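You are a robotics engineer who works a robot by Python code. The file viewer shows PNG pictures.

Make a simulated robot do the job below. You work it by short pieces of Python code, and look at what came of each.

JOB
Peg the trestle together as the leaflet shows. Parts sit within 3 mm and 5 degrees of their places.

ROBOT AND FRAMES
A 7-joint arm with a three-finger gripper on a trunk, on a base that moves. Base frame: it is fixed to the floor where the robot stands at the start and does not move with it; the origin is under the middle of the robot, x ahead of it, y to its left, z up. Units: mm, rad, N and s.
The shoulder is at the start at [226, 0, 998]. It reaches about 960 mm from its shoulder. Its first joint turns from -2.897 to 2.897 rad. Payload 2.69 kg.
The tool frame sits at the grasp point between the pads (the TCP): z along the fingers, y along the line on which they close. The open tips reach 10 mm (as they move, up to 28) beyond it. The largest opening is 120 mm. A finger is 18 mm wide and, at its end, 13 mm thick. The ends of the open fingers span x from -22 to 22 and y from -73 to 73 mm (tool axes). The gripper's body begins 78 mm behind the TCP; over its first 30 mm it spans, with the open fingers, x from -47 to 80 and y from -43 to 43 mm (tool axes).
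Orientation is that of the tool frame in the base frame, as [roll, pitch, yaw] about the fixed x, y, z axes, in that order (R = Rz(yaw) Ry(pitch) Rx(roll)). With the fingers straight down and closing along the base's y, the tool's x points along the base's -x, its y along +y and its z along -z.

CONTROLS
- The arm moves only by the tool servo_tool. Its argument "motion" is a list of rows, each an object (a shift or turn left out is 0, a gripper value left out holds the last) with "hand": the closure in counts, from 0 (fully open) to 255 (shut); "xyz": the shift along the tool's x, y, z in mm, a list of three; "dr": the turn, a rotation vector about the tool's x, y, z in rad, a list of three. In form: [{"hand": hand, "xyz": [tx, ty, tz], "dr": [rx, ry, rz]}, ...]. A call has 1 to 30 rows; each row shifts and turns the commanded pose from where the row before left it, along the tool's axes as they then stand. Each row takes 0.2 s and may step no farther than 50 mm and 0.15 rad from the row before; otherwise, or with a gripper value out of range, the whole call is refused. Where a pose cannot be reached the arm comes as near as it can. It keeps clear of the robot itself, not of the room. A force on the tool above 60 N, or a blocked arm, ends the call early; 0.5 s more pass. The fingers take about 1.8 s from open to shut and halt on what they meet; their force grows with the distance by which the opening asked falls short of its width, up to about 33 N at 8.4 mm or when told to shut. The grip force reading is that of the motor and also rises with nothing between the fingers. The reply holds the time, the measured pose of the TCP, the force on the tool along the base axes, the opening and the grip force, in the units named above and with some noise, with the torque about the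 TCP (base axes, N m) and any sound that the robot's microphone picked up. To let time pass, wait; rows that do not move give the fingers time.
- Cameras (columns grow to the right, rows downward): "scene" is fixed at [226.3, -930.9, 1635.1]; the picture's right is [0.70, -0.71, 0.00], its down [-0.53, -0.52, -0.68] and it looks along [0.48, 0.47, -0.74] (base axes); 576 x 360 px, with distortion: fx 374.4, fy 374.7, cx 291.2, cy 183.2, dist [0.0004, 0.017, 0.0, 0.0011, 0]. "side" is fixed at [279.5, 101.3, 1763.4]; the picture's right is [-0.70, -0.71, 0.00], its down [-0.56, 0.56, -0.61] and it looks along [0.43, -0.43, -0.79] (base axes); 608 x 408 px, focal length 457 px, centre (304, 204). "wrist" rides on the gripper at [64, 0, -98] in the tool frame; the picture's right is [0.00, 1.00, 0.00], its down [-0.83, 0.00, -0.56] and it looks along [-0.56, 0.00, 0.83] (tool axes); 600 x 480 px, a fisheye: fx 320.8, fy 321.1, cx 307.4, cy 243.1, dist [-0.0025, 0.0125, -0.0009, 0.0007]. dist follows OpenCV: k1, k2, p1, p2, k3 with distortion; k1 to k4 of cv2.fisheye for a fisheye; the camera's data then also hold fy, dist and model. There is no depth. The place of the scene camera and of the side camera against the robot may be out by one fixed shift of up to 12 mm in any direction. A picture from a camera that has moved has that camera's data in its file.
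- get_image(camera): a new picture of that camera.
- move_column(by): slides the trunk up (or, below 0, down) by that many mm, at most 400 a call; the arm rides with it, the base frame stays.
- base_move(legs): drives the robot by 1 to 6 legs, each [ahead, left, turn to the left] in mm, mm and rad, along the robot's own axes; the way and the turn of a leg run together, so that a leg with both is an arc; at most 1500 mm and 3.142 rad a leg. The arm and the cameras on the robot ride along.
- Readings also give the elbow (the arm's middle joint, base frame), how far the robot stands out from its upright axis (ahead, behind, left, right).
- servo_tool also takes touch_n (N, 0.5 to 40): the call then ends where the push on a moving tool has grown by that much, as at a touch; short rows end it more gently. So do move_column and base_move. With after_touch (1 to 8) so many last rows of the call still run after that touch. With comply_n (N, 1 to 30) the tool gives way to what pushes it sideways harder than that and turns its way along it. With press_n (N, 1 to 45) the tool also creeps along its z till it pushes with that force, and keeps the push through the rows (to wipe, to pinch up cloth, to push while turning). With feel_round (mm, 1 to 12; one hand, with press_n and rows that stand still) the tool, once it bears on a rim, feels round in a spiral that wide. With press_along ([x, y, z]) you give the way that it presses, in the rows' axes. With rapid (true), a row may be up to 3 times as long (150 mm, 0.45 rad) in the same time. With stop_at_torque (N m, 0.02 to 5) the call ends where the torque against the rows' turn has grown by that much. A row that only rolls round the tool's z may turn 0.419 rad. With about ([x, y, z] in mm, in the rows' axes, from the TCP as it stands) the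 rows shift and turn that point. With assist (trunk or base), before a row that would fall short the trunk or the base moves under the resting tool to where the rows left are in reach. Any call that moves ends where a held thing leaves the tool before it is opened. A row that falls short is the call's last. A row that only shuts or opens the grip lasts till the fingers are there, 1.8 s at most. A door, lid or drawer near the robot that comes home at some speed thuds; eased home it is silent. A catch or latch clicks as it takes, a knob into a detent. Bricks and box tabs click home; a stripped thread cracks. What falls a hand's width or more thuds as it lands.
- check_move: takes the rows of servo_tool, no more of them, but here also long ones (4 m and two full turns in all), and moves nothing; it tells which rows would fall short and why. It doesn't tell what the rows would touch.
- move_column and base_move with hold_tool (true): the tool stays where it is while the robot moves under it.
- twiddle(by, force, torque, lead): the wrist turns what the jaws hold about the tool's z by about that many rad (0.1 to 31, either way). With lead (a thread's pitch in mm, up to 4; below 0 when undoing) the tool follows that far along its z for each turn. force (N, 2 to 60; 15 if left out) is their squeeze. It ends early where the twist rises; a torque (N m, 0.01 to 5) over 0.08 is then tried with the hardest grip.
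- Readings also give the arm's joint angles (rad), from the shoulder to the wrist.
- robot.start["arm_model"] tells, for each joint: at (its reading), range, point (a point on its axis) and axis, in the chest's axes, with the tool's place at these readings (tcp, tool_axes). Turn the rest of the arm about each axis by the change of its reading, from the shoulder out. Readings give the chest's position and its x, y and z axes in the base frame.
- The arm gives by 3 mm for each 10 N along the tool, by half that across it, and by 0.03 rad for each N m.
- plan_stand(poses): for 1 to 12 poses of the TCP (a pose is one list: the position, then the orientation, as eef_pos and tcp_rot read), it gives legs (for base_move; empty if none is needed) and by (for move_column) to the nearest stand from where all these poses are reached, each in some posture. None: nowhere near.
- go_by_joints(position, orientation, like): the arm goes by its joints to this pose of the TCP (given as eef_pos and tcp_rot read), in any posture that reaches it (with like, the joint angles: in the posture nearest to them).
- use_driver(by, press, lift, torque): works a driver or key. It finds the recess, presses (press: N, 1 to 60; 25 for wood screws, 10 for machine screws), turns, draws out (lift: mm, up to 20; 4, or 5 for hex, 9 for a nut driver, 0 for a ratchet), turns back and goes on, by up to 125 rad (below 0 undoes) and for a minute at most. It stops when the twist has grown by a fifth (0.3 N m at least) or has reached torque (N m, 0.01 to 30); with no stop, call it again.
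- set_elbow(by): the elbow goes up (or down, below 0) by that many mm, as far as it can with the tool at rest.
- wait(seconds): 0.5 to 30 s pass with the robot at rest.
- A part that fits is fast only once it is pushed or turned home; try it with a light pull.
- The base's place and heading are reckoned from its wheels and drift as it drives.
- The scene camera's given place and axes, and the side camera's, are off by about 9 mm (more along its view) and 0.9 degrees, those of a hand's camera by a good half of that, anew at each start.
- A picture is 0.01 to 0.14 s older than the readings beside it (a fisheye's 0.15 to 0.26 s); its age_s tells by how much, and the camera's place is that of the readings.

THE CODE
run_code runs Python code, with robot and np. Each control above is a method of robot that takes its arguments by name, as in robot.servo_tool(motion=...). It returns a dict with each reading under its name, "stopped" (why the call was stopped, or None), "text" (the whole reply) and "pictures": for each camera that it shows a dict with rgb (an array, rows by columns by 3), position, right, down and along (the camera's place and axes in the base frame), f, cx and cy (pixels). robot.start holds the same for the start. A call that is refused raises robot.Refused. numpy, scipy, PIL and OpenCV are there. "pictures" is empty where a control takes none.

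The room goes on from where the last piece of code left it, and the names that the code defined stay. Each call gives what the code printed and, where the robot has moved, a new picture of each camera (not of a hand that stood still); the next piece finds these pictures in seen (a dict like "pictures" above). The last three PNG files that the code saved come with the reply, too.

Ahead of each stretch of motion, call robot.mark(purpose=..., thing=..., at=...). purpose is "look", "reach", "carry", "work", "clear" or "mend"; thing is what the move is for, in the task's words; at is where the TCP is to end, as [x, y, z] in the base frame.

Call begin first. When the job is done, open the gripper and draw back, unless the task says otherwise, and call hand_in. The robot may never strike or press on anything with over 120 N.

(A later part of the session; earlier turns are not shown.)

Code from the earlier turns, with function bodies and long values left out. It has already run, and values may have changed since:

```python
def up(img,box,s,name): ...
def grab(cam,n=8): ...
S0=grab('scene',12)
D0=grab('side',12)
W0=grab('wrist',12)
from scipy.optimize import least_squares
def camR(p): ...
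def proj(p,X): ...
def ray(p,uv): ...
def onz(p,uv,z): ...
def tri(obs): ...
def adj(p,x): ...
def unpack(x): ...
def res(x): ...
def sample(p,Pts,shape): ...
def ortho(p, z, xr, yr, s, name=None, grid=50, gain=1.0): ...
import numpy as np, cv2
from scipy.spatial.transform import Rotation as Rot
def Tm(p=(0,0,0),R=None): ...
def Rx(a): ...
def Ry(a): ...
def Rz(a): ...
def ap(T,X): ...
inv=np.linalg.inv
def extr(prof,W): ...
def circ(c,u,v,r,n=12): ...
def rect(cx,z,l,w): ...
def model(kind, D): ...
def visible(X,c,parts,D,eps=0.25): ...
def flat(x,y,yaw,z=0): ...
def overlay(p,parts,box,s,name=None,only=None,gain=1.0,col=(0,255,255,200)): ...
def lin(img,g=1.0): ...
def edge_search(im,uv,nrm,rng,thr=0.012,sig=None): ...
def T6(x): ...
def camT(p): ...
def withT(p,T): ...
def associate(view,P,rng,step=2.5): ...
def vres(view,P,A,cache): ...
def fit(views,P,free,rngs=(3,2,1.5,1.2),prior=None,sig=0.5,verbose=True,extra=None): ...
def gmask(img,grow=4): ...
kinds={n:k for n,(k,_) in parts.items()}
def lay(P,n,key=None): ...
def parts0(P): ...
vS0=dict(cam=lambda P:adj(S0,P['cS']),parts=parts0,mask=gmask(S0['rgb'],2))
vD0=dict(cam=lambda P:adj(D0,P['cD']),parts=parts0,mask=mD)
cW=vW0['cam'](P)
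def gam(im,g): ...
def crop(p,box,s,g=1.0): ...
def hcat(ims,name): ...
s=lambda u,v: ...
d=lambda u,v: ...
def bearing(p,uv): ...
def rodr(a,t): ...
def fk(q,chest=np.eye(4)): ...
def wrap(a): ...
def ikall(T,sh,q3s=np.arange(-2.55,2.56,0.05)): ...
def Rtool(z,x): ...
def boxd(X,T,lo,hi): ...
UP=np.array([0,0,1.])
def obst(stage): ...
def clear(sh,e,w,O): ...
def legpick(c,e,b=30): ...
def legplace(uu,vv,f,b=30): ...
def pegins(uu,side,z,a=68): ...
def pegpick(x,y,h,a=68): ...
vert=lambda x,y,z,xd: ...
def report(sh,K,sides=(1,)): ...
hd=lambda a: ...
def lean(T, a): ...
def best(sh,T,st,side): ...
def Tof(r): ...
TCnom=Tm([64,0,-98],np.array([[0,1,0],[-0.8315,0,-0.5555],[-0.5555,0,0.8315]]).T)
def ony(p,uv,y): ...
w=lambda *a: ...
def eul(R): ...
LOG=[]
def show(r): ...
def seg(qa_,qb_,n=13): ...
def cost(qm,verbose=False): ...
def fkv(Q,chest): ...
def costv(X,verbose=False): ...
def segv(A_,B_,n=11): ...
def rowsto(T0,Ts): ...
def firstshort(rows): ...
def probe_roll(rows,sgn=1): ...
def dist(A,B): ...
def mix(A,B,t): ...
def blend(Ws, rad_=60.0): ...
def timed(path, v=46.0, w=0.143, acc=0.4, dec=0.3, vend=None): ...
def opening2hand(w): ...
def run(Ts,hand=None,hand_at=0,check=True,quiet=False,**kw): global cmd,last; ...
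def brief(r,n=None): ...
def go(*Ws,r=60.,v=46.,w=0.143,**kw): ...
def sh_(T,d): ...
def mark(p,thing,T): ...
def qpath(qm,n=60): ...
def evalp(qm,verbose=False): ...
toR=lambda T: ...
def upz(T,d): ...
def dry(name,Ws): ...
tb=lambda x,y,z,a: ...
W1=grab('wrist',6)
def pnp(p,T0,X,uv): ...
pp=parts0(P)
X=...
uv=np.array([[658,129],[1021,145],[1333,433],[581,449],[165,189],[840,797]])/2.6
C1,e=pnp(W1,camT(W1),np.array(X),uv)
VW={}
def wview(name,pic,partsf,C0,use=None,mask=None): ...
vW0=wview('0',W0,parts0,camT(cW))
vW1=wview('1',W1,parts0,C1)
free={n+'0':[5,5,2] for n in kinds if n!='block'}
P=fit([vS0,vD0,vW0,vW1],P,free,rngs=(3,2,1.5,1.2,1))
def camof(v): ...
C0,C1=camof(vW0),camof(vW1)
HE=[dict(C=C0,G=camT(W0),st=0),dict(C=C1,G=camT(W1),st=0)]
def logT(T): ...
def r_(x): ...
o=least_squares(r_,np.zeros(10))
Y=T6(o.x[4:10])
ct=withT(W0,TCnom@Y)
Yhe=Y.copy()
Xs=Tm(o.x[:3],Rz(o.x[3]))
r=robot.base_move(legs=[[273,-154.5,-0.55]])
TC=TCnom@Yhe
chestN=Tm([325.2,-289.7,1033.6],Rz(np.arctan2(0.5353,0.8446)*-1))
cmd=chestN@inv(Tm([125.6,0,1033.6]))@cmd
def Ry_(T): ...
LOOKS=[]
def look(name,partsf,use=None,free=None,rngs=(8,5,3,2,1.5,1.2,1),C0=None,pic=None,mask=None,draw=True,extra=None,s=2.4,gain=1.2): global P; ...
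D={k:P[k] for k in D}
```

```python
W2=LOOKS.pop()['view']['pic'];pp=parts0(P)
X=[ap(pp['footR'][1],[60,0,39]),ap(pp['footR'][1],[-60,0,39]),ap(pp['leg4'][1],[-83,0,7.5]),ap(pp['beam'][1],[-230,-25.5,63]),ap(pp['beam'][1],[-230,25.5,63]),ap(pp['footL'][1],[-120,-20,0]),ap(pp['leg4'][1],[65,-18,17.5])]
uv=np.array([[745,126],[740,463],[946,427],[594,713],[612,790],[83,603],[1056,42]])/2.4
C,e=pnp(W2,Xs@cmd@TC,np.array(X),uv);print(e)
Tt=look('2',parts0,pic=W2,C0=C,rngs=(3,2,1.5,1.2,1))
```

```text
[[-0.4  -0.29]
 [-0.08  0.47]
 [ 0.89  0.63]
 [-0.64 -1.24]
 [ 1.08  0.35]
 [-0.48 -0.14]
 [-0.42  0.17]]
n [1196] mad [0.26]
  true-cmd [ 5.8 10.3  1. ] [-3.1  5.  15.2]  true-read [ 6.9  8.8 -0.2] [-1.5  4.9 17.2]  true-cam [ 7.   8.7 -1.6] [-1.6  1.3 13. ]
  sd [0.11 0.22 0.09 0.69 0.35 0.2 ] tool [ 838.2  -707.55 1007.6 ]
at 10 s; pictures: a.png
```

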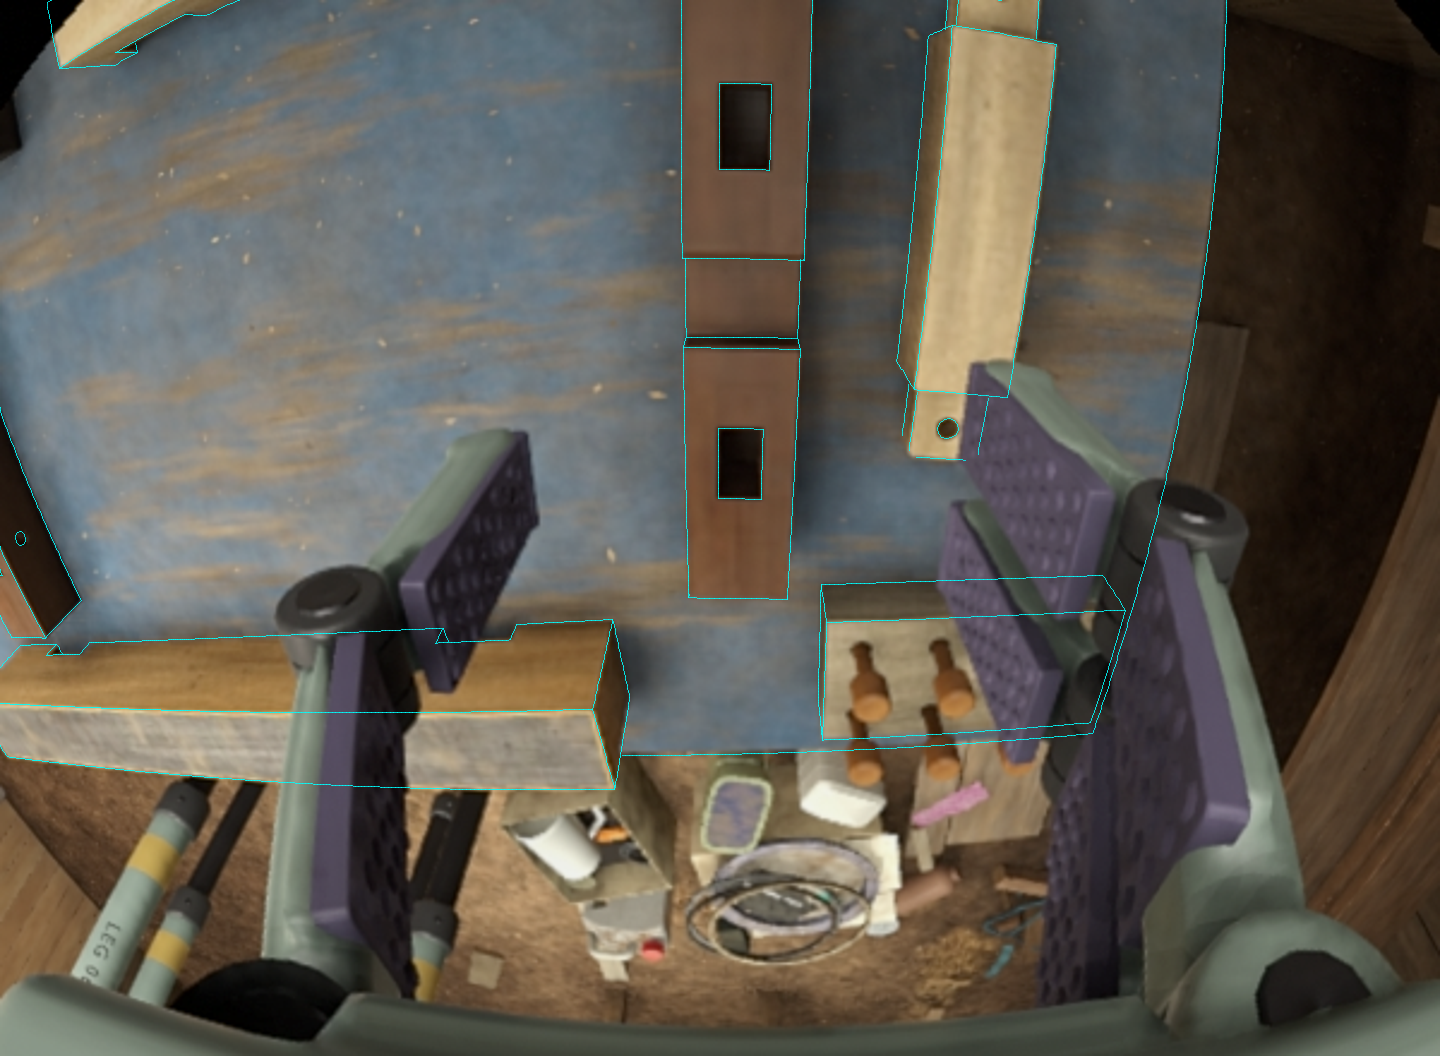

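```python
P['wi']=np.zeros(3);P['si']=np.zeros(3);P['di']=np.zeros(3)
def intr(p,x):
    q=dict(p);q['cx']=p['cx']+x[0];q['cy']=p['cy']+x[1];q['f']=p['f']*(1+x[2]);q['fy']=p.get('fy',p['f'])*(1+x[2]);return q
def wview(name,pic,partsf,C0,use=None,mask=None):
    v=dict(cam=lambda P:withT(intr(pic,P['wi']),C0@T6(P['v'+name])),parts=partsf,mask=gmask(pic['rgb']) if mask is None else mask,use=use,pic=pic,C0=C0,name=name)
    P['v'+name]=np.zeros(6);VW[name]=v;return v
for n in '012':
    v=VW[n];wview(n,v['pic'],parts0,camof(v))
vS0['cam']=lambda P:adj(intr(S0,P['si']),P['cS']);vD0['cam']=lambda P:adj(intr(D0,P['di']),P['cD'])
P['table0']=P['table0']+[0,2.5,0];P['tL']+=5
free={n+'0':[5,5,2] for n in kinds if n!='block'};free.update({k:2 for k in D});free['tL']=free['tW']=20
free['cS']=[8,8,8,.01,.01,.01];free['cD']=[8,8,8,.01,.01,.01];free['v0']=free['v1']=free['v2']=[10,10,10,.03,.03,.03];free['footL0']=0;free['sL']=0;free['bL']=0
free['wi']=[1,1,0.005];free['si']=free['di']=[0.5,0.5,0.003]
for g in (1.0,2.2):
    GAM=g
    Pg=fit([vS0,vD0,VW['0'],VW['1'],VW['2']],P,free,rngs=(2,1.5,1.2,1,1))
    print(g,{k:float(round(Pg[k],1)) for k in D},Pg['wi']*[1,1,1e3],Pg['si']*[1,1,1e3],Pg['di']*[1,1,1e3]);print([ (n,Pg[n+'0']) for n in kinds])
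    if g==1:Pa=Pg
```

```text
n [1542, 1681, 1379, 1252, 1221] mad [0.09, 0.13, 0.17, 0.11, 0.18]
1.0 {'fL': 239.4, 'fW': 39.9, 'fH': 39.2, 'fNW': 30.5, 'fND': 13.9, 'fHZ': 22.1, 'hL': 190.1, 'hW': 40.0, 'hH': 39.1, 'hNW': 50.8, 'hND': 9.8, 'hHZ': 18.2, 'MS': 59.9, 'ML': 28.7, 'MW': 16.2, 'HR': 4.1, 'sL': 390.0, 'sW': 30.7, 'sH': 34.8, 'sNW': 40.6, 'sND': 13.8, 'sS': 319.1, 'bL': 460.0, 'bW': 51.0, 'bH': 63.2, 'bNW': 40.4, 'bND': 12.4, 'bS': 320.5, 'lL': 129.5, 'lW': 35.9, 'lH': 34.8, 'lTL': 32.3, 'lTW': 28.2, 'lTT': 15.1, 'lHX': 82.9, 'lHR': 4.3, 'lC': 2.8, 'tL': 1097.2, 'tW': 547.5, 'rL': 143.6, 'rW': 72.2, 'rH': 29.1} [ 0.1   0.34 -0.71] [ 0.01 -0.12 -1.15] [ 0.07  0.05 -0.23]
[('footL', array([ 799.77, -264.56,    2.42])), ('footR', array([ 835.65, -706.62,   -0.64])), ('leg1', array([804.06,  70.7 ,  92.49])), ('leg2', array([860.7 , -26.99,  92.68])), ('leg3', array([1080.39, -581.57,   92.66])), ('leg4', array([ 868.54, -789.08,   -2.13])), ('head1', array([731.69,  51.39,  85.12])), ('head2', array([1076.95, -373.28,   90.08])), ('str', array([1005.92, -625.29,   96.99])), ('beam', array([ 632.13, -417.79,   94.46])), ('table', array([ 842.03, -352.7 ,   92.51])), ('rack', array([ 663.77, -817.1 ,   92.46])), ('block', array([ 962., -303.,   93.]))]
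n [1499, 1646, 1261, 1143, 1142] mad [0.1, 0.09, 0.16, 0.1, 0.17]
2.2 {'fL': 239.3, 'fW': 39.8, 'fH': 40.2, 'fNW': 30.6, 'fND': 14.3, 'fHZ': 22.4, 'hL': 189.9, 'hW': 39.5, 'hH': 39.8, 'hNW': 50.5, 'hND': 9.8, 'hHZ': 18.4, 'MS': 60.0, 'ML': 29.4, 'MW': 17.2, 'HR': 4.7, 'sL': 390.0, 'sW': 29.9, 'sH': 35.5, 'sNW': 41.3, 'sND': 14.7, 'sS': 319.4, 'bL': 460.0, 'bW': 50.9, 'bH': 64.0, 'bNW': 41.2, 'bND': 13.9, 'bS': 320.5, 'lL': 129.1, 'lW': 35.4, 'lH': 35.7, 'lTL': 32.2, 'lTW': 27.7, 'lTT': 15.7, 'lHX': 82.8, 'lHR': 4.7, 'lC': 2.9, 'tL': 1097.2, 'tW': 547.5, 'rL': 141.0, 'rW': 71.6, 'rH': 29.9} [-0.21  0.41 -0.2 ] [ 0.15 -0.08 -0.88] [0.02 0.07 0.56]
[('footL', array([ 799.77, -264.56,    2.42])), ('footR', array([ 835.95, -706.85,   -0.68])), ('leg1', array([804.1 ,  70.54,  92.52])), ('leg2', array([860.71, -27.1 ,  92.73])), ('leg3', array([1080.69, -581.83,   92.62])), ('leg4', array([ 868.94, -789.31,   -2.13])), ('head1', array([731.73,  51.19,  85.1 ])), ('head2', array([1077.18, -373.54,   90.05])), ('str', array([1006.31, -625.72,   97.08])), ('beam', array([ 632.36, -417.89,   94.47])), ('table', array([ 843.14, -352.86,   92.5 ])), ('rack', array([ 664.  , -816.18,   92.5 ])), ('block', array([ 962., -303.,   93.]))]
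at 10 s; pictures: none, as the robot has not moved
```

```python
GAM=2.0
def edge_search(im,uv,nrm,rng,thr=0.012,sig=None):
    st=0.25;ts=np.arange(-rng-1,rng+1+1e-6,st);tan=np.stack([-nrm[:,1],nrm[:,0]],1);prof=0
    for o in(-0.8,0,0.8):
        Q=uv[:,None,:]+ts[None,:,None]*nrm[:,None,:]+o*tan[:,None,:]-0.5
        prof=prof+cv2.remap(im,Q[...,0].astype(np.float32),Q[...,1].astype(np.float32),cv2.INTER_CUBIC,borderMode=cv2.BORDER_REPLICATE)/3
    g=np.linalg.norm(prof[:,4:]-prof[:,:-4],axis=2);tg=ts[2:-2]
    pg=np.maximum(prof,1e-4)**(1/GAM);gs=np.linalg.norm(pg[:,4:]-pg[:,:-4],axis=2)
    pk=np.zeros_like(g,bool);pk[:,1:-1]=(g[:,1:-1]>=g[:,:-2])&(g[:,1:-1]>g[:,2:])
    sc=np.where(pk,gs,0)*np.exp(-0.5*(tg/(sig or rng*0.7))**2)
    i=np.clip(sc.argmax(1),1,g.shape[1]-2);k=np.arange(len(uv));a,b,c=g[k,i-1],g[k,i],g[k,i+1]
    off=tg[i]+st*np.clip(0.5*(a-c)/np.minimum(a-2*b+c,-1e-9),-1,1);b=gs[k,i]
    return off,b,(sc.max(1)>0)&(b>thr)&(np.abs(off)<rng)
P=Pg
P.update(fL=240.,fW=40.,fH=40.,fNW=31.,fND=14.,fHZ=22.,hL=190.,hW=40.,hH=40.,hNW=51.,hND=10.,hHZ=18.,MS=60.,ML=29.,MW=17.,HR=4.5,sL=390.,sW=30.,sH=36.,sNW=41.,sND=14.,sS=320.,bL=460.,bW=50.,bH=64.,bNW=41.,bND=14.,bS=320.,lL=130.,lW=36.,lH=36.,lTL=32.,lTW=28.,lTT=16.,lHX=83.,lHR=4.5,lC=3.,rL=142.,rW=72.,rH=30.)
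free={k:v for k,v in free.items() if k not in D};free.update(tL=5,tW=5,rL=2,rW=2,bW=1)
P=fit([vS0,vD0,VW['0'],VW['1'],VW['2']],P,free,rngs=(1.5,1.2,1,1));D={k:P[k] for k in D}
print(P['wi']*[1,1,1e3],P['rL'],P['rW'],P['bW']);print([ (n,P[n+'0']) for n in kinds])
HE=[dict(C=camof(VW['0']),G=Tm([497,-16.3,1028.6],Rtool(-UP,[-1,0,0]))@TCnom,st=0),dict(C=camof(VW['1']),G=Tm([789.1,-85.25,1001.3],Rz(0.549)@Rtool(-UP,[1,0,0]))@TCnom,st=0)]
o=least_squares(r_,np.zeros(10));Yhe=T6(o.x[4:10]);TC=TCnom@Yhe;print(o.x[:3],TC[:3,3],o.x[7:]*57.3,o.fun[:12])
ct=withT(intr(W0,P['wi']),TC);w6=lambda *a:np.array(a).reshape(-1,2)/2.6
print(ony(ct,w(368,476,390,568),-60),ony(ct,w(1140,408,1115,503,1103,550,1079,630),60))
print(ony(ct,w6(568,467,583,567),-36.35),ony(ct,w6(1055,393,1040,497,1033,545,1019,636),36.35))
Tt=camof(VW['2'])@inv(TC);print(Tt[:3,3],eul(Tt[:3,:3]))
```

```text
n [1552, 1680, 1360, 1269, 1219] mad [0.11, 0.11, 0.17, 0.14, 0.22]
[-0.63 -0.14  0.7 ] 141.01227187843713 71.96986704928396 50.9417577735213
[('footL', array([ 799.77, -264.56,    2.42])), ('footR', array([ 835.8 , -707.11,   -0.67])), ('leg1', array([804.33,  71.68,  92.51])), ('leg2', array([861.07, -26.21,  92.58])), ('leg3', array([1081.34, -582.22,   92.58])), ('leg4', array([ 868.75, -789.98,   -2.13])), ('head1', array([731.57,  52.25,  85.11])), ('head2', array([1078.23, -373.5 ,   90.  ])), ('str', array([1006.4 , -625.67,   97.04])), ('beam', array([ 631.7 , -417.88,   94.46])), ('table', array([ 843.06, -352.48,   92.5 ])), ('rack', array([ 663.25, -816.51,   92.46])), ('block', array([ 962., -303.,   93.]))]
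[-10.46  -2.82   7.36] [ 57.94   0.33 -93.64] [ 0.09 -0.53 -0.44] [ 0.04 -0.22  0.5  -0.85  1.17  0.51 -0.02  0.38 -0.39  0.92 -1.61 -0.87]
[[  9.34 -60.     9.54]
 [ -7.97 -60.     9.18]] [[ 22.73  60.     7.64]
 [  6.    60.     8.4 ]
 [ -2.76  60.     8.25]
 [-19.48  60.     8.48]]
[[ 10.53 -36.35  22.77]
 [ -7.59 -36.35  23.5 ]] [[ 23.67  36.35  20.77]
 [  6.64  36.35  21.32]
 [ -1.7   36.35  21.22]
 [-18.7   36.35  20.66]]
[ 836.94 -707.17 1008.76] [3.137243415899805, 0.0008396053076973331, -0.0004397873617081327]
at 10 s; pictures: none, as the robot has not moved
```

```python
def tipz(w):return 28-(95-np.sqrt(95**2-(w/2-4.4)**2))
def yawof(R):return np.arctan2(R[1,0],R[0,0])
def setXs(Tt):
    global Xs
    a=yawof(Tt[:3,:3]@cmd[:3,:3].T);Xs=Tm(Tt[:3,3]-Rz(a)@cmd[:3,3],Rz(a))
setXs(Tt);print(Xs[:3,3],yawof(Xs))
toB=lambda T:inv(Xs)@T
ZT=P['ZT']
Tf=lay(P,'footR')[1];G_foot=Tm([0,0,32.7],Rtool(-UP,[1,0,0]))
Tg=Tf@G_foot
mark('reach','second foot',toB(Tg))
r=go(toB(Tg))
Tt=look('3',parts0,rngs=(4,3,2,1.5,1.2,1));print(inv(Tg)@Tt)
```

```text
[-13.82  -2.35   8.12] 0.014582865922831726
t11.6 rows7 pos[839.4, -710.4, 845.4] err[ 0.2  6.7 16.2] rerr[38. -5.  5.] F[-3.7, 14.5, 29.3] M[1.42, 0.11, -0.04] w77.6 gf13.3 q[ 0.91  1.65 -1.55  1.5  -1.45  1.6   0.05] el[479.0, -695.4, 1063.5] ch[323.2, -287.6, 1035.1] stop=None ["joints allow a turn about the tool's z of: [2.967, -2.967]"]
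n [438] mad [0.34]
  true-cmd [ 1.7 -0.1  0.8] [ -1.4   6.4 -20.6]  true-read [  1.6  -6.8 -15.4] [-39.9  11.1 -25.8]  true-cam [  3.   -6.4 -16. ] [-39.1  11.9 -30.1]
  sd [0.1  0.16 0.11 0.82 0.76 0.52] tool [ 837.49 -707.21  838.11]
[[ 1.   -0.02 -0.01  1.69]
 [ 0.02  1.    0.    0.08]
 [ 0.01 -0.    1.   -0.75]
 [ 0.    0.    0.    1.  ]]
at 12 s; pictures: scene, wrist, side, a.png
```

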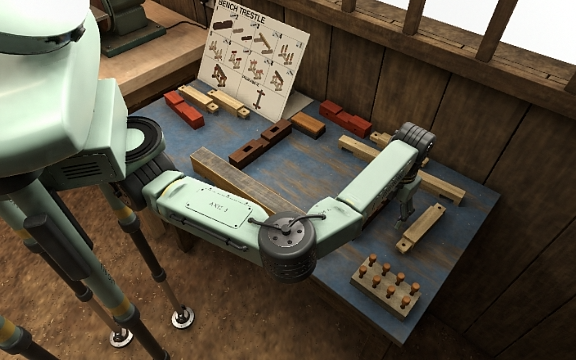

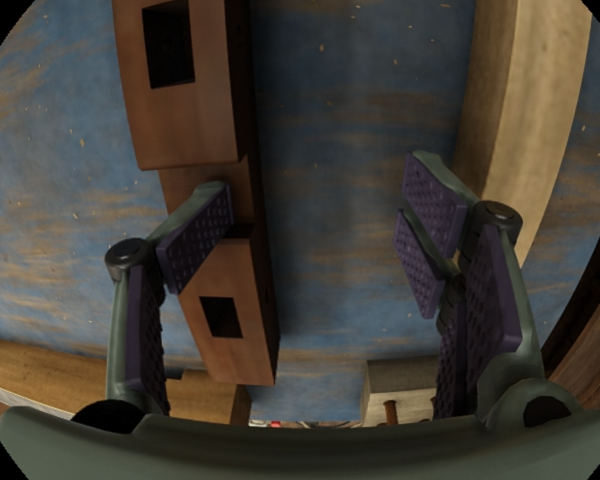

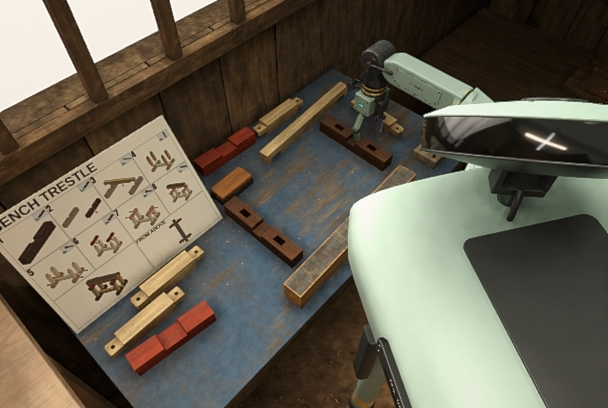

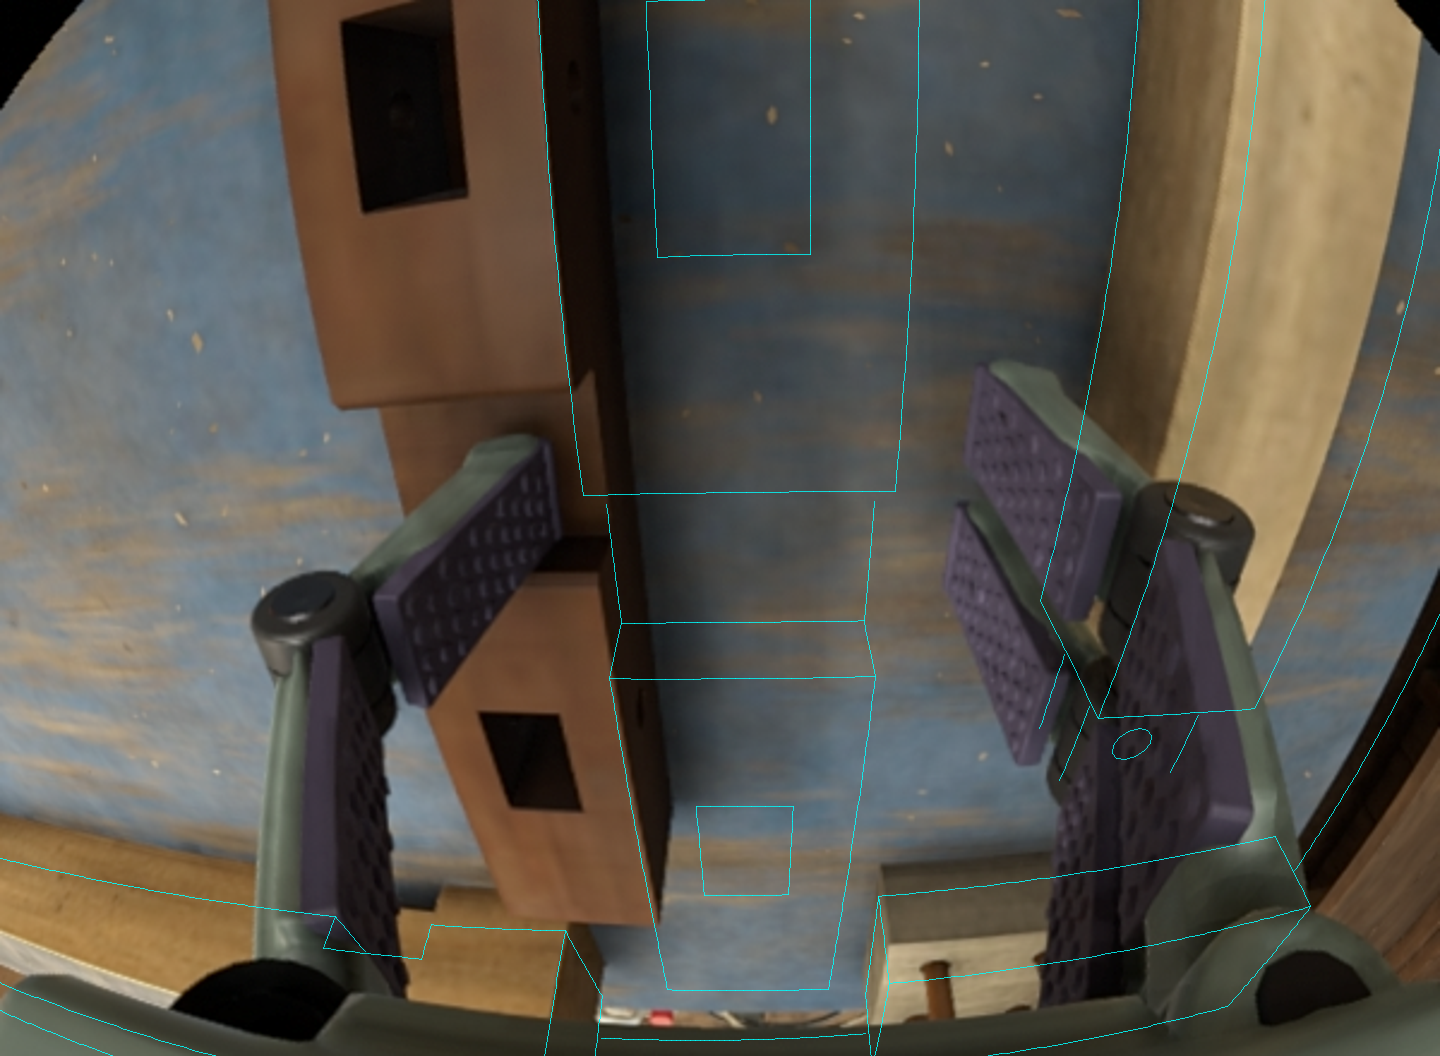

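```python
W3=LOOKS.pop()['view']['pic']
S1=grab('scene',8);D1=grab('side',8)
P['footR1']=np.array([836.,-668,-0.7])
def parts1(P):
    p=parts0(P);p['footR']=lay(P,'footR','footR1');return p
mD=gmask(D1['rgb'],2);mD[:140,352:392]=True;mD[95:,420:]=True
vD1=dict(cam=lambda P:adj(intr(D1,P['di']),P['cD']),parts=parts1,mask=mD)
Cg=Xs@Tof(last)@TC
Xf=np.array([[60,0,40],[-60,0,40],[15.5,20,40],[-120,-20,40]]);uv=np.array([[404,100],[531,761],[336,408],[657,925]])/2.4
pc=withT(W3,Cg);print(onz(pc,uv,ZT+40))
e=onz(pc,uv,ZT+40);P['footR1']=np.array([(e[0,0]+e[1,0])/2,(e[0,1]+e[1,1])/2,np.degrees(np.arctan2(*(e[0]-e[1])[[1,0]]))]);print(P['footR1'])
Tt=look('3',parts1,pic=W3,C0=Cg,free={'footR1':[5,5,2]},rngs=(8,5,3,2,1.5,1.2,1));print(P['footR1'])
overlay(vD1['cam'](P),parts1(P),(70,60,490,408),3.4,'b.png',gain=1.3)
```

```text
[[ 902.15 -654.64  844.66]
 [ 781.33 -657.05  844.66]
 [ 857.08 -635.58  844.66]
 [ 721.37 -678.2   844.66]]
[ 841.74 -655.85    1.14]
n [1149] mad [0.2]
  true-cmd [ 0.5  4.  16.2] [22.6 -6.2  3.4]  true-read [ 0.4 -2.6  0.1] [-16.   -1.9  -1.9]  true-cam [ 1.7 -2.3 -0.5] [-15.2  -1.1  -6.3]
  sd [0.09 0.16 0.09 0.49 0.38 0.26] tool [ 836.25 -703.07  853.61]
[ 841.65 -659.08    1.32]
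at 12 s; pictures: a.png, b.png
```

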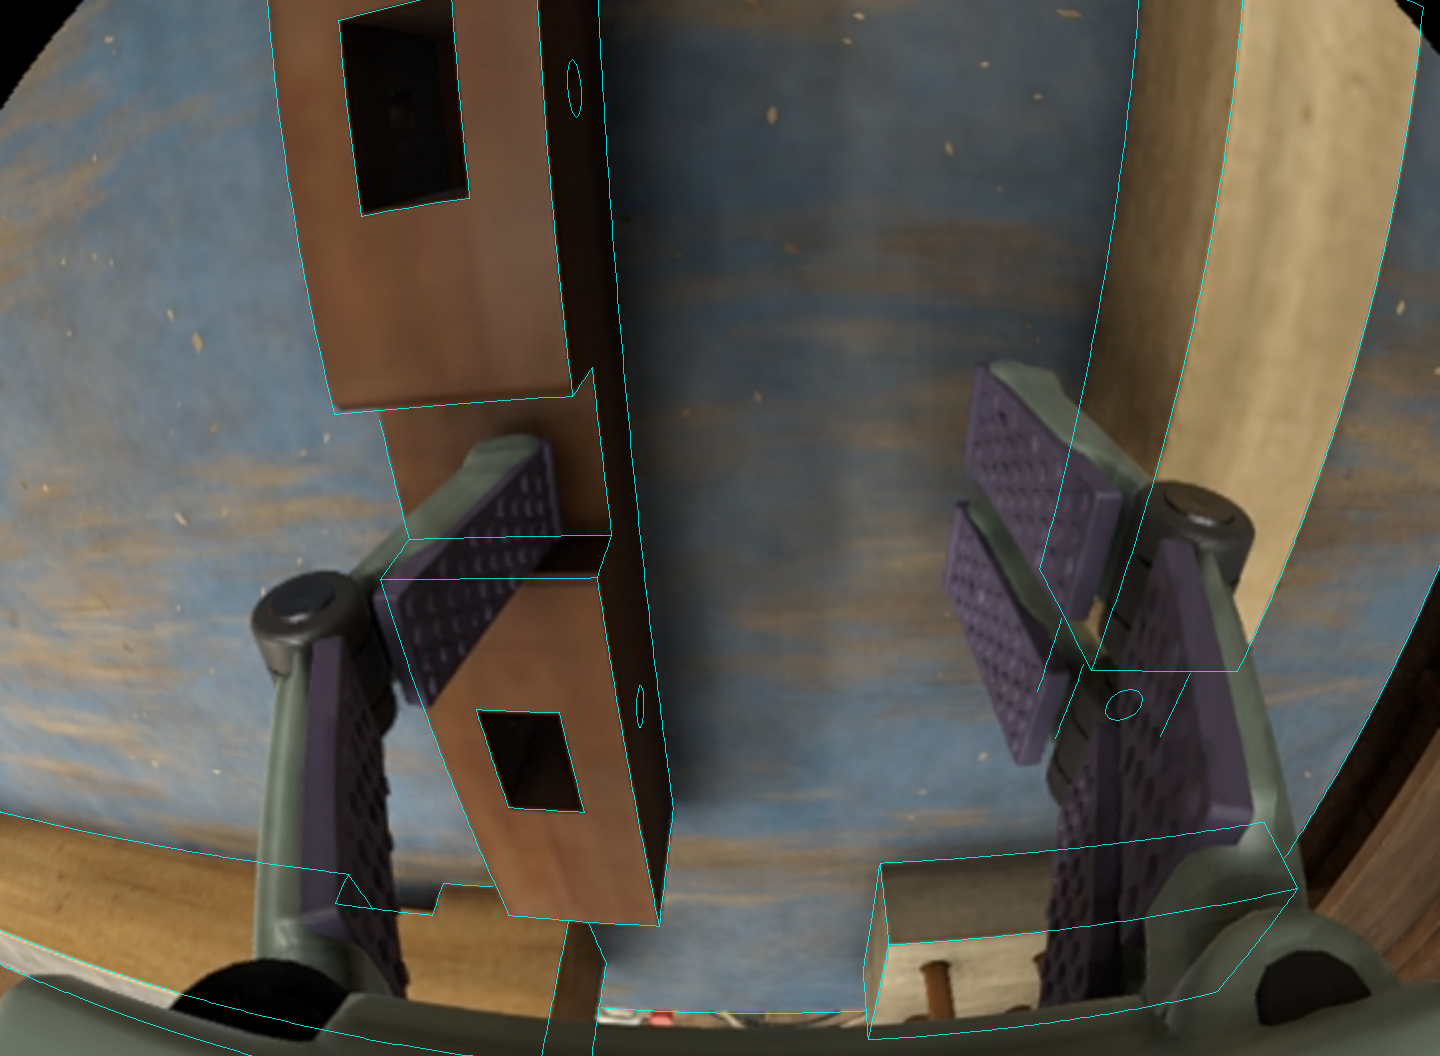

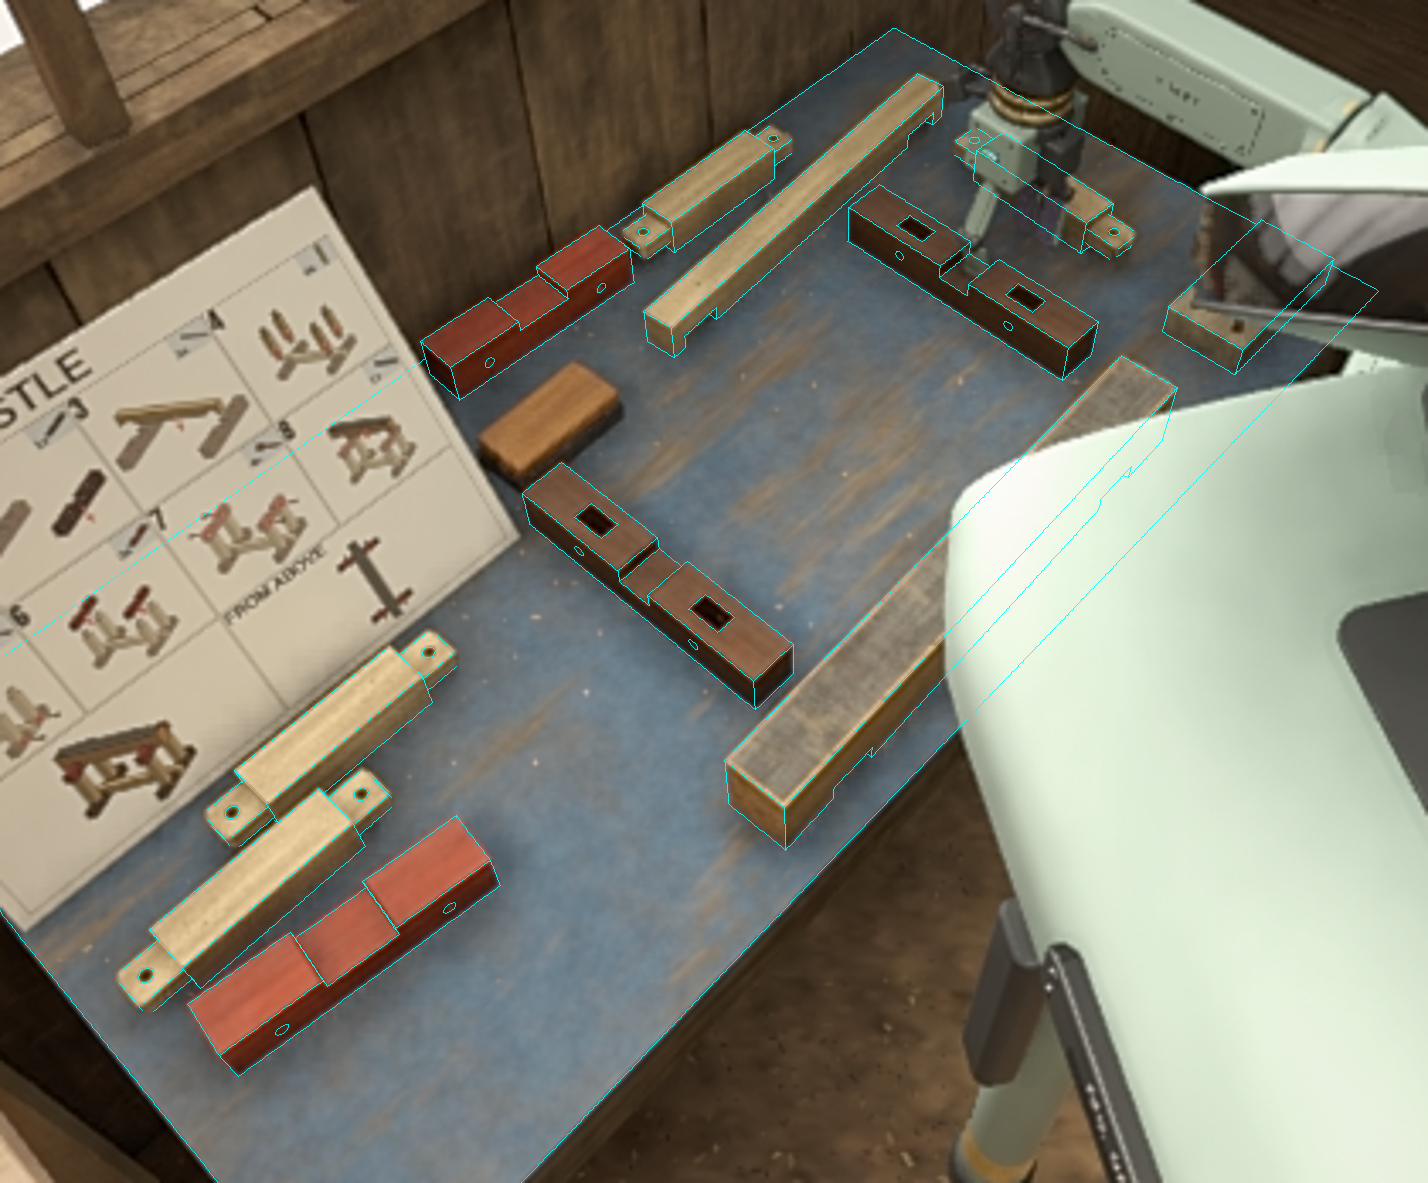

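```python
Tf=lay(P,'footR','footR1')[1];Tg=Tf@G_foot
mark('mend','second foot',toB(upz(Tg,42)))
r=go(upz(cmd,44),toB(upz(Tg,42)),r=8,v=30)
Tt=look('4',parts1,free={'footR1':[5,5,2]},rngs=(6,4,3,2,1.5,1.2,1));print(P['footR1'])
```

```text
t13.3 rows6 pos[845.6, -669.7, 873.2] err[-0.2 -0.6  2. ] rerr[ 1.  5. -3.] F[0.3, 0.1, -0.4] M[-0.02, 0.02, 0.02] w73.2 gf0.0 q[ 0.89  1.71 -1.52  1.61 -1.43  1.62  0.16] el[483.5, -691.8, 1084.0] ch[325.0, -290.8, 1032.5] stop=None ["joints allow a turn about the tool's z of: [2.967, -3.142]"]
n [919] mad [0.21]
  true-cmd [-0.4 -1.3  0.5] [-4.9  1.2 -1.1]  true-read [-0.2 -0.8 -1.5] [-5.4 -3.8  2.3]  true-cam [ 0.9 -1.4 -1.7] [-6.5 -3.7 -1.4]
  sd [0.14 0.2  0.06 0.68 0.48 0.33] tool [ 841.24 -660.41  879.87]
[ 840.81 -662.58    0.8 ]
at 13 s; pictures: scene, wrist, side, a.png
```

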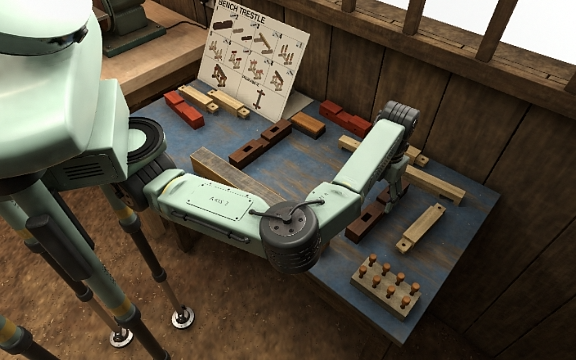

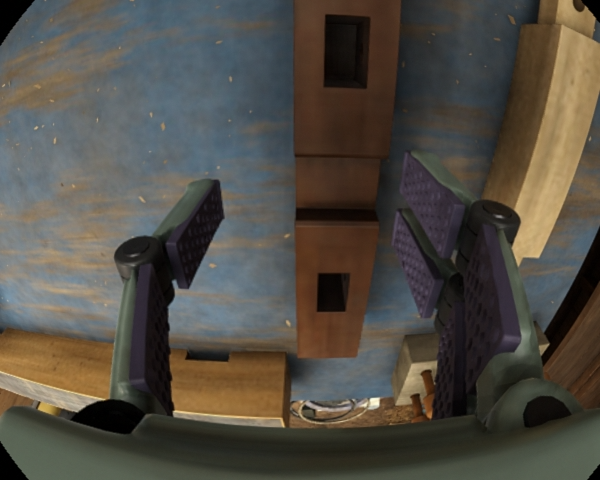

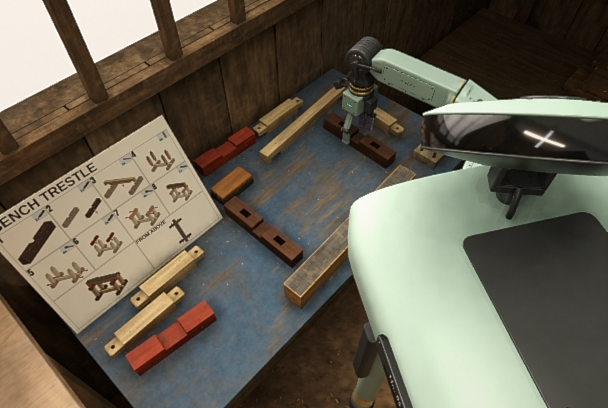

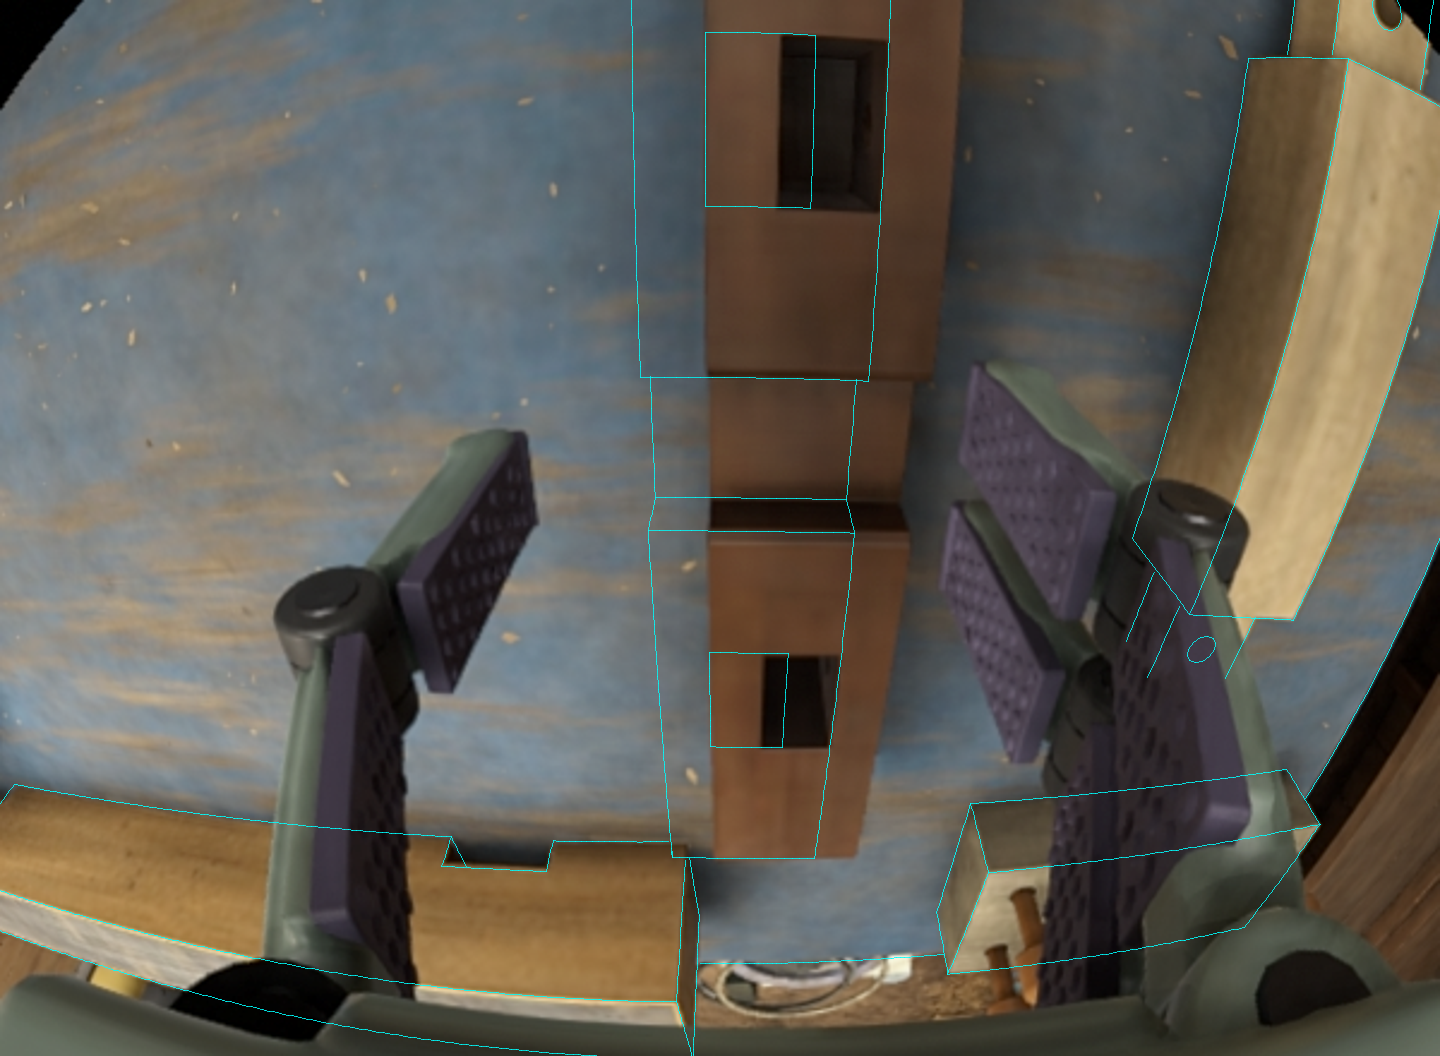

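```python
def coarse(view,key,name,steps,blur=1.2):
    # grid search over offsets of P[key] scoring oriented gradient along the part's edges
    import itertools
    cam=view['cam'](P);im=cv2.GaussianBlur(cam['rgb'].astype(np.float32)/255,(0,0),blur);gx=cv2.Sobel(im,-1,1,0)/8;gy=cv2.Sobel(im,-1,0,1)/8
    parts=view['parts'](P);kind,T=parts[name];E,_=model(kind,P);X=[];Dv=[]
    for a,b in E:
        L=np.linalg.norm(b-a);m=max(1,int(L/3));X.append(a+((np.arange(m)+.5)/m)[:,None]*(b-a));Dv.append(np.tile((b-a)/L,(m,1)))
    X=np.vstack(X);Dv=np.vstack(Dv);v=visible(ap(T,X),cam['position'],parts,P);X=X[v];Dv=Dv[v];h,w_=im.shape[:2];base=P[key].copy();bst=(-1,None)
    for off in itertools.product(*steps):
        Q=dict(P);Q[key]=base+np.array(off);T=view['parts'](Q)[name][1];c=view['cam'](Q)
        uv=proj(c,ap(T,X));t=proj(c,ap(T,X+0.3*Dv))-uv;t/=np.linalg.norm(t,axis=1)[:,None]+1e-9
        ok=(uv[:,0]>1)&(uv[:,1]>1)&(uv[:,0]<w_-1)&(uv[:,1]<h-1);i=uv[ok].astype(int);t=t[ok]
        g=np.linalg.norm(-t[:,1:2]*gx[i[:,1],i[:,0]]+t[:,0:1]*gy[i[:,1],i[:,0]],axis=1)
        if view.get('mask') is not None:g=g*~view['mask'][i[:,1],i[:,0]]
        s_=np.minimum(g,0.04).sum()
        if s_>bst[0]:bst=(s_,Q[key])
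    P[key]=bst[1];return bst
v=LOOKS.pop()['view'];print(coarse(v,'footR1','footR',[np.arange(-4,5,2.),np.arange(-20,8,1.5),np.arange(-3,3.1,1.)]))
Tt=look('4',parts1,pic=v['pic'],C0=camof(v),free={'footR1':[5,5,2]},rngs=(3,2,1.5,1.2,1));print(P['footR1'])
```

```text
(np.float64(8.530654170290495), array([ 840.81, -673.58,    0.8 ]))
n [1226] mad [0.23]
  true-cmd [-0.2 -1.5  0.3] [-4.5  2.4 -1.9]  true-read [-0.  -1.  -1.6] [-5.  -2.6  1.5]  true-cam [ 1.1 -1.7 -1.8] [-6.1 -2.6 -2.2]
  sd [0.12 0.17 0.06 0.56 0.44 0.29] tool [ 841.42 -660.61  879.7 ]
[ 841.09 -674.2     0.8 ]
at 13 s; pictures: a.png
```

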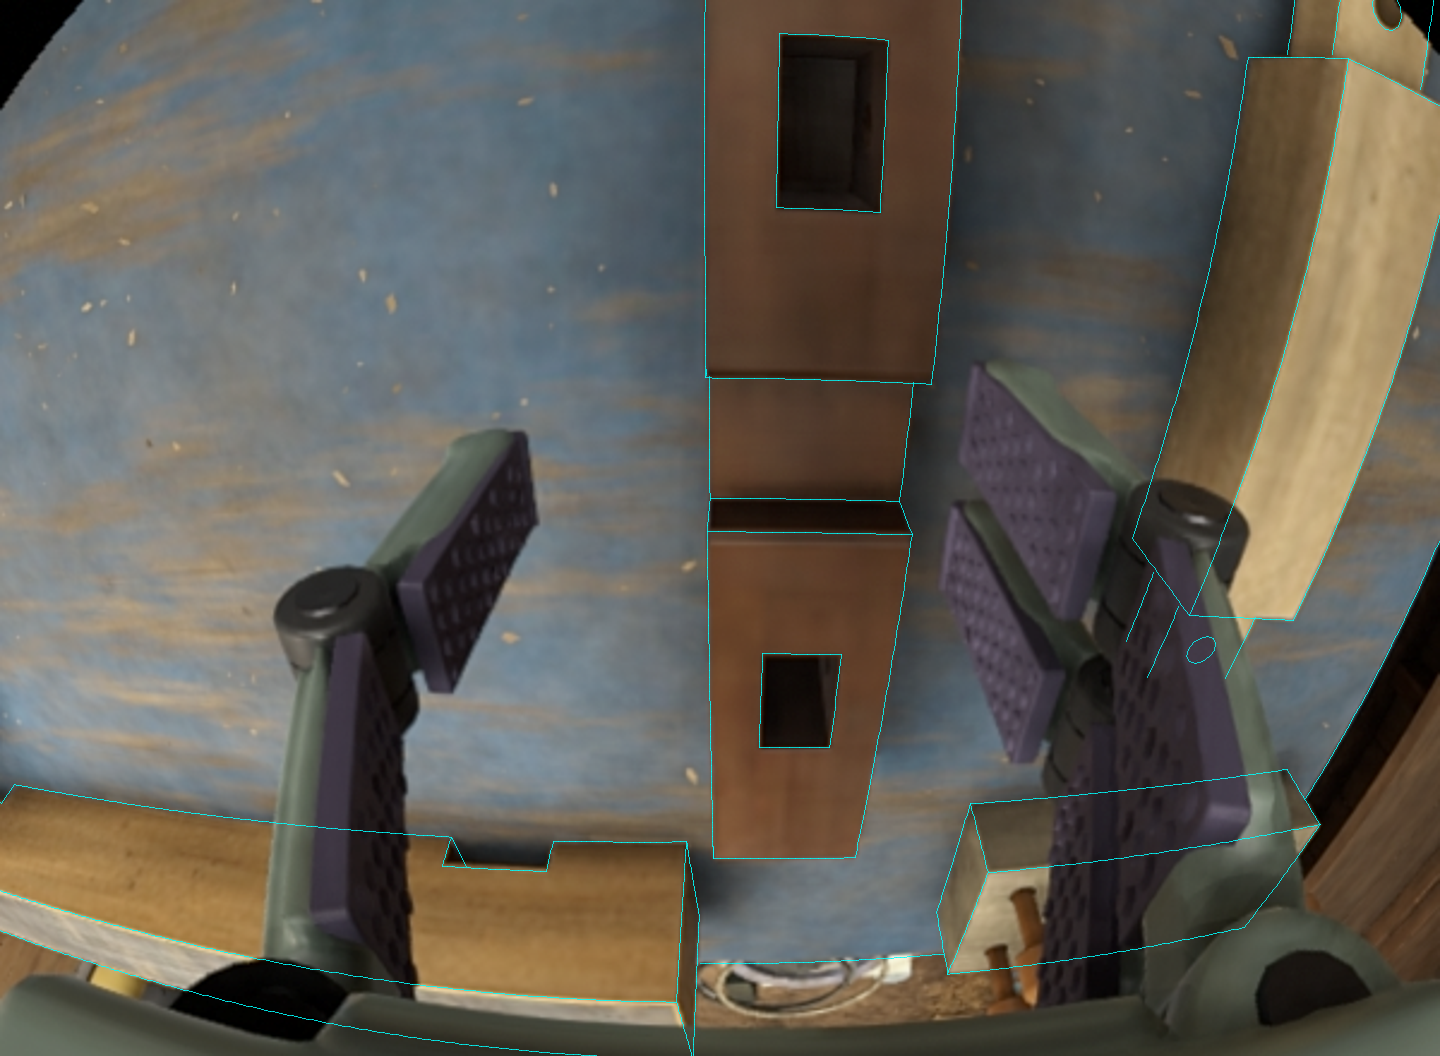

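```python
def corr(Tt,Tg,rot=False):
    # command that brings the true tool pose Tt to Tg (scene frame)
    d=Xs[:3,:3].T@(Tg[:3,3]-Tt[:3,3])
    R=Xs[:3,:3].T@Tg[:3,:3]@Tt[:3,:3].T@Xs[:3,:3]@cmd[:3,:3] if rot else Xs[:3,:3].T@Tg[:3,:3]
    return Tm(cmd[:3,3]+d,R)
def grip(h):
    global last
    r=robot.servo_tool(motion=[{'hand':int(h)}]);LOG.append(r);last=r;brief(r);return r
Tf=lay(P,'footR','footR1')[1];Tg=Tf@G_foot;Cg=corr(Tt,Tg)
mark('reach','second foot',Cg)
r=go(upz(Cg,30),Cg,r=10,v=20,touch_n=8)
if not r['stopped']:
    r=grip(255)
    Tt=look('5',parts1,free={'footR1':[5,5,2]},rngs=(6,4,3,2,1.5,1.2,1));print(P['footR1'],inv(Tt)@lay(P,'footR','footR1')[1])
```

```text
t15.5 rows5 pos[843.4, -683.7, 829.0] err[-1.9 -1.   0.1] rerr[ 3.  5. -3.] F[0.4, 1.2, 0.0] M[-0.03, -0.05, -0.02] w73.2 gf0.0 q[ 0.9   1.66 -1.58  1.6  -1.48  1.57  0.14] el[483.7, -695.6, 1064.7] ch[325.1, -290.9, 1032.5] stop=None ["joints allow a turn about the tool's z of: [2.793, -3.142]"]
t16.9 rowsNone pos[843.5, -683.6, 829.3] err[-1.8 -0.9  0.4] rerr[ 1.  5. -3.] F[-0.2, -1.1, 1.1] M[-0.03, -0.17, -0.01] w40.2 gf32.6 q[ 0.9   1.66 -1.57  1.6  -1.48  1.57  0.14] el[483.7, -695.6, 1064.7] ch[325.0, -290.8, 1032.5] stop=None ['mean force: [-0.07, -0.17, -0.14]', "joints allow a turn about the tool's z of: [2.793, -3.142]"]
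n [995] mad [0.26]
  true-cmd [-0.2 -0.4 -0.4] [-6.7  5.4  0.8]  true-read [ 1.6  0.5 -0.8] [-7.2  0.4  4.2]  true-cam [ 1.8  0.3 -2.8] [-8.3 -0.2 -0.1]
  sd [0.11 0.1  0.05 0.43 0.52 0.32] tool [ 841.17 -673.11  836.61]
[ 840.71 -673.4     0.84] [[ 1.    0.   -0.01 -0.28]
 [ 0.   -1.    0.01  0.07]
 [-0.01 -0.01 -1.   31.95]
 [ 0.    0.    0.    1.  ]]
at 17 s; pictures: scene, wrist, side, a.png
```

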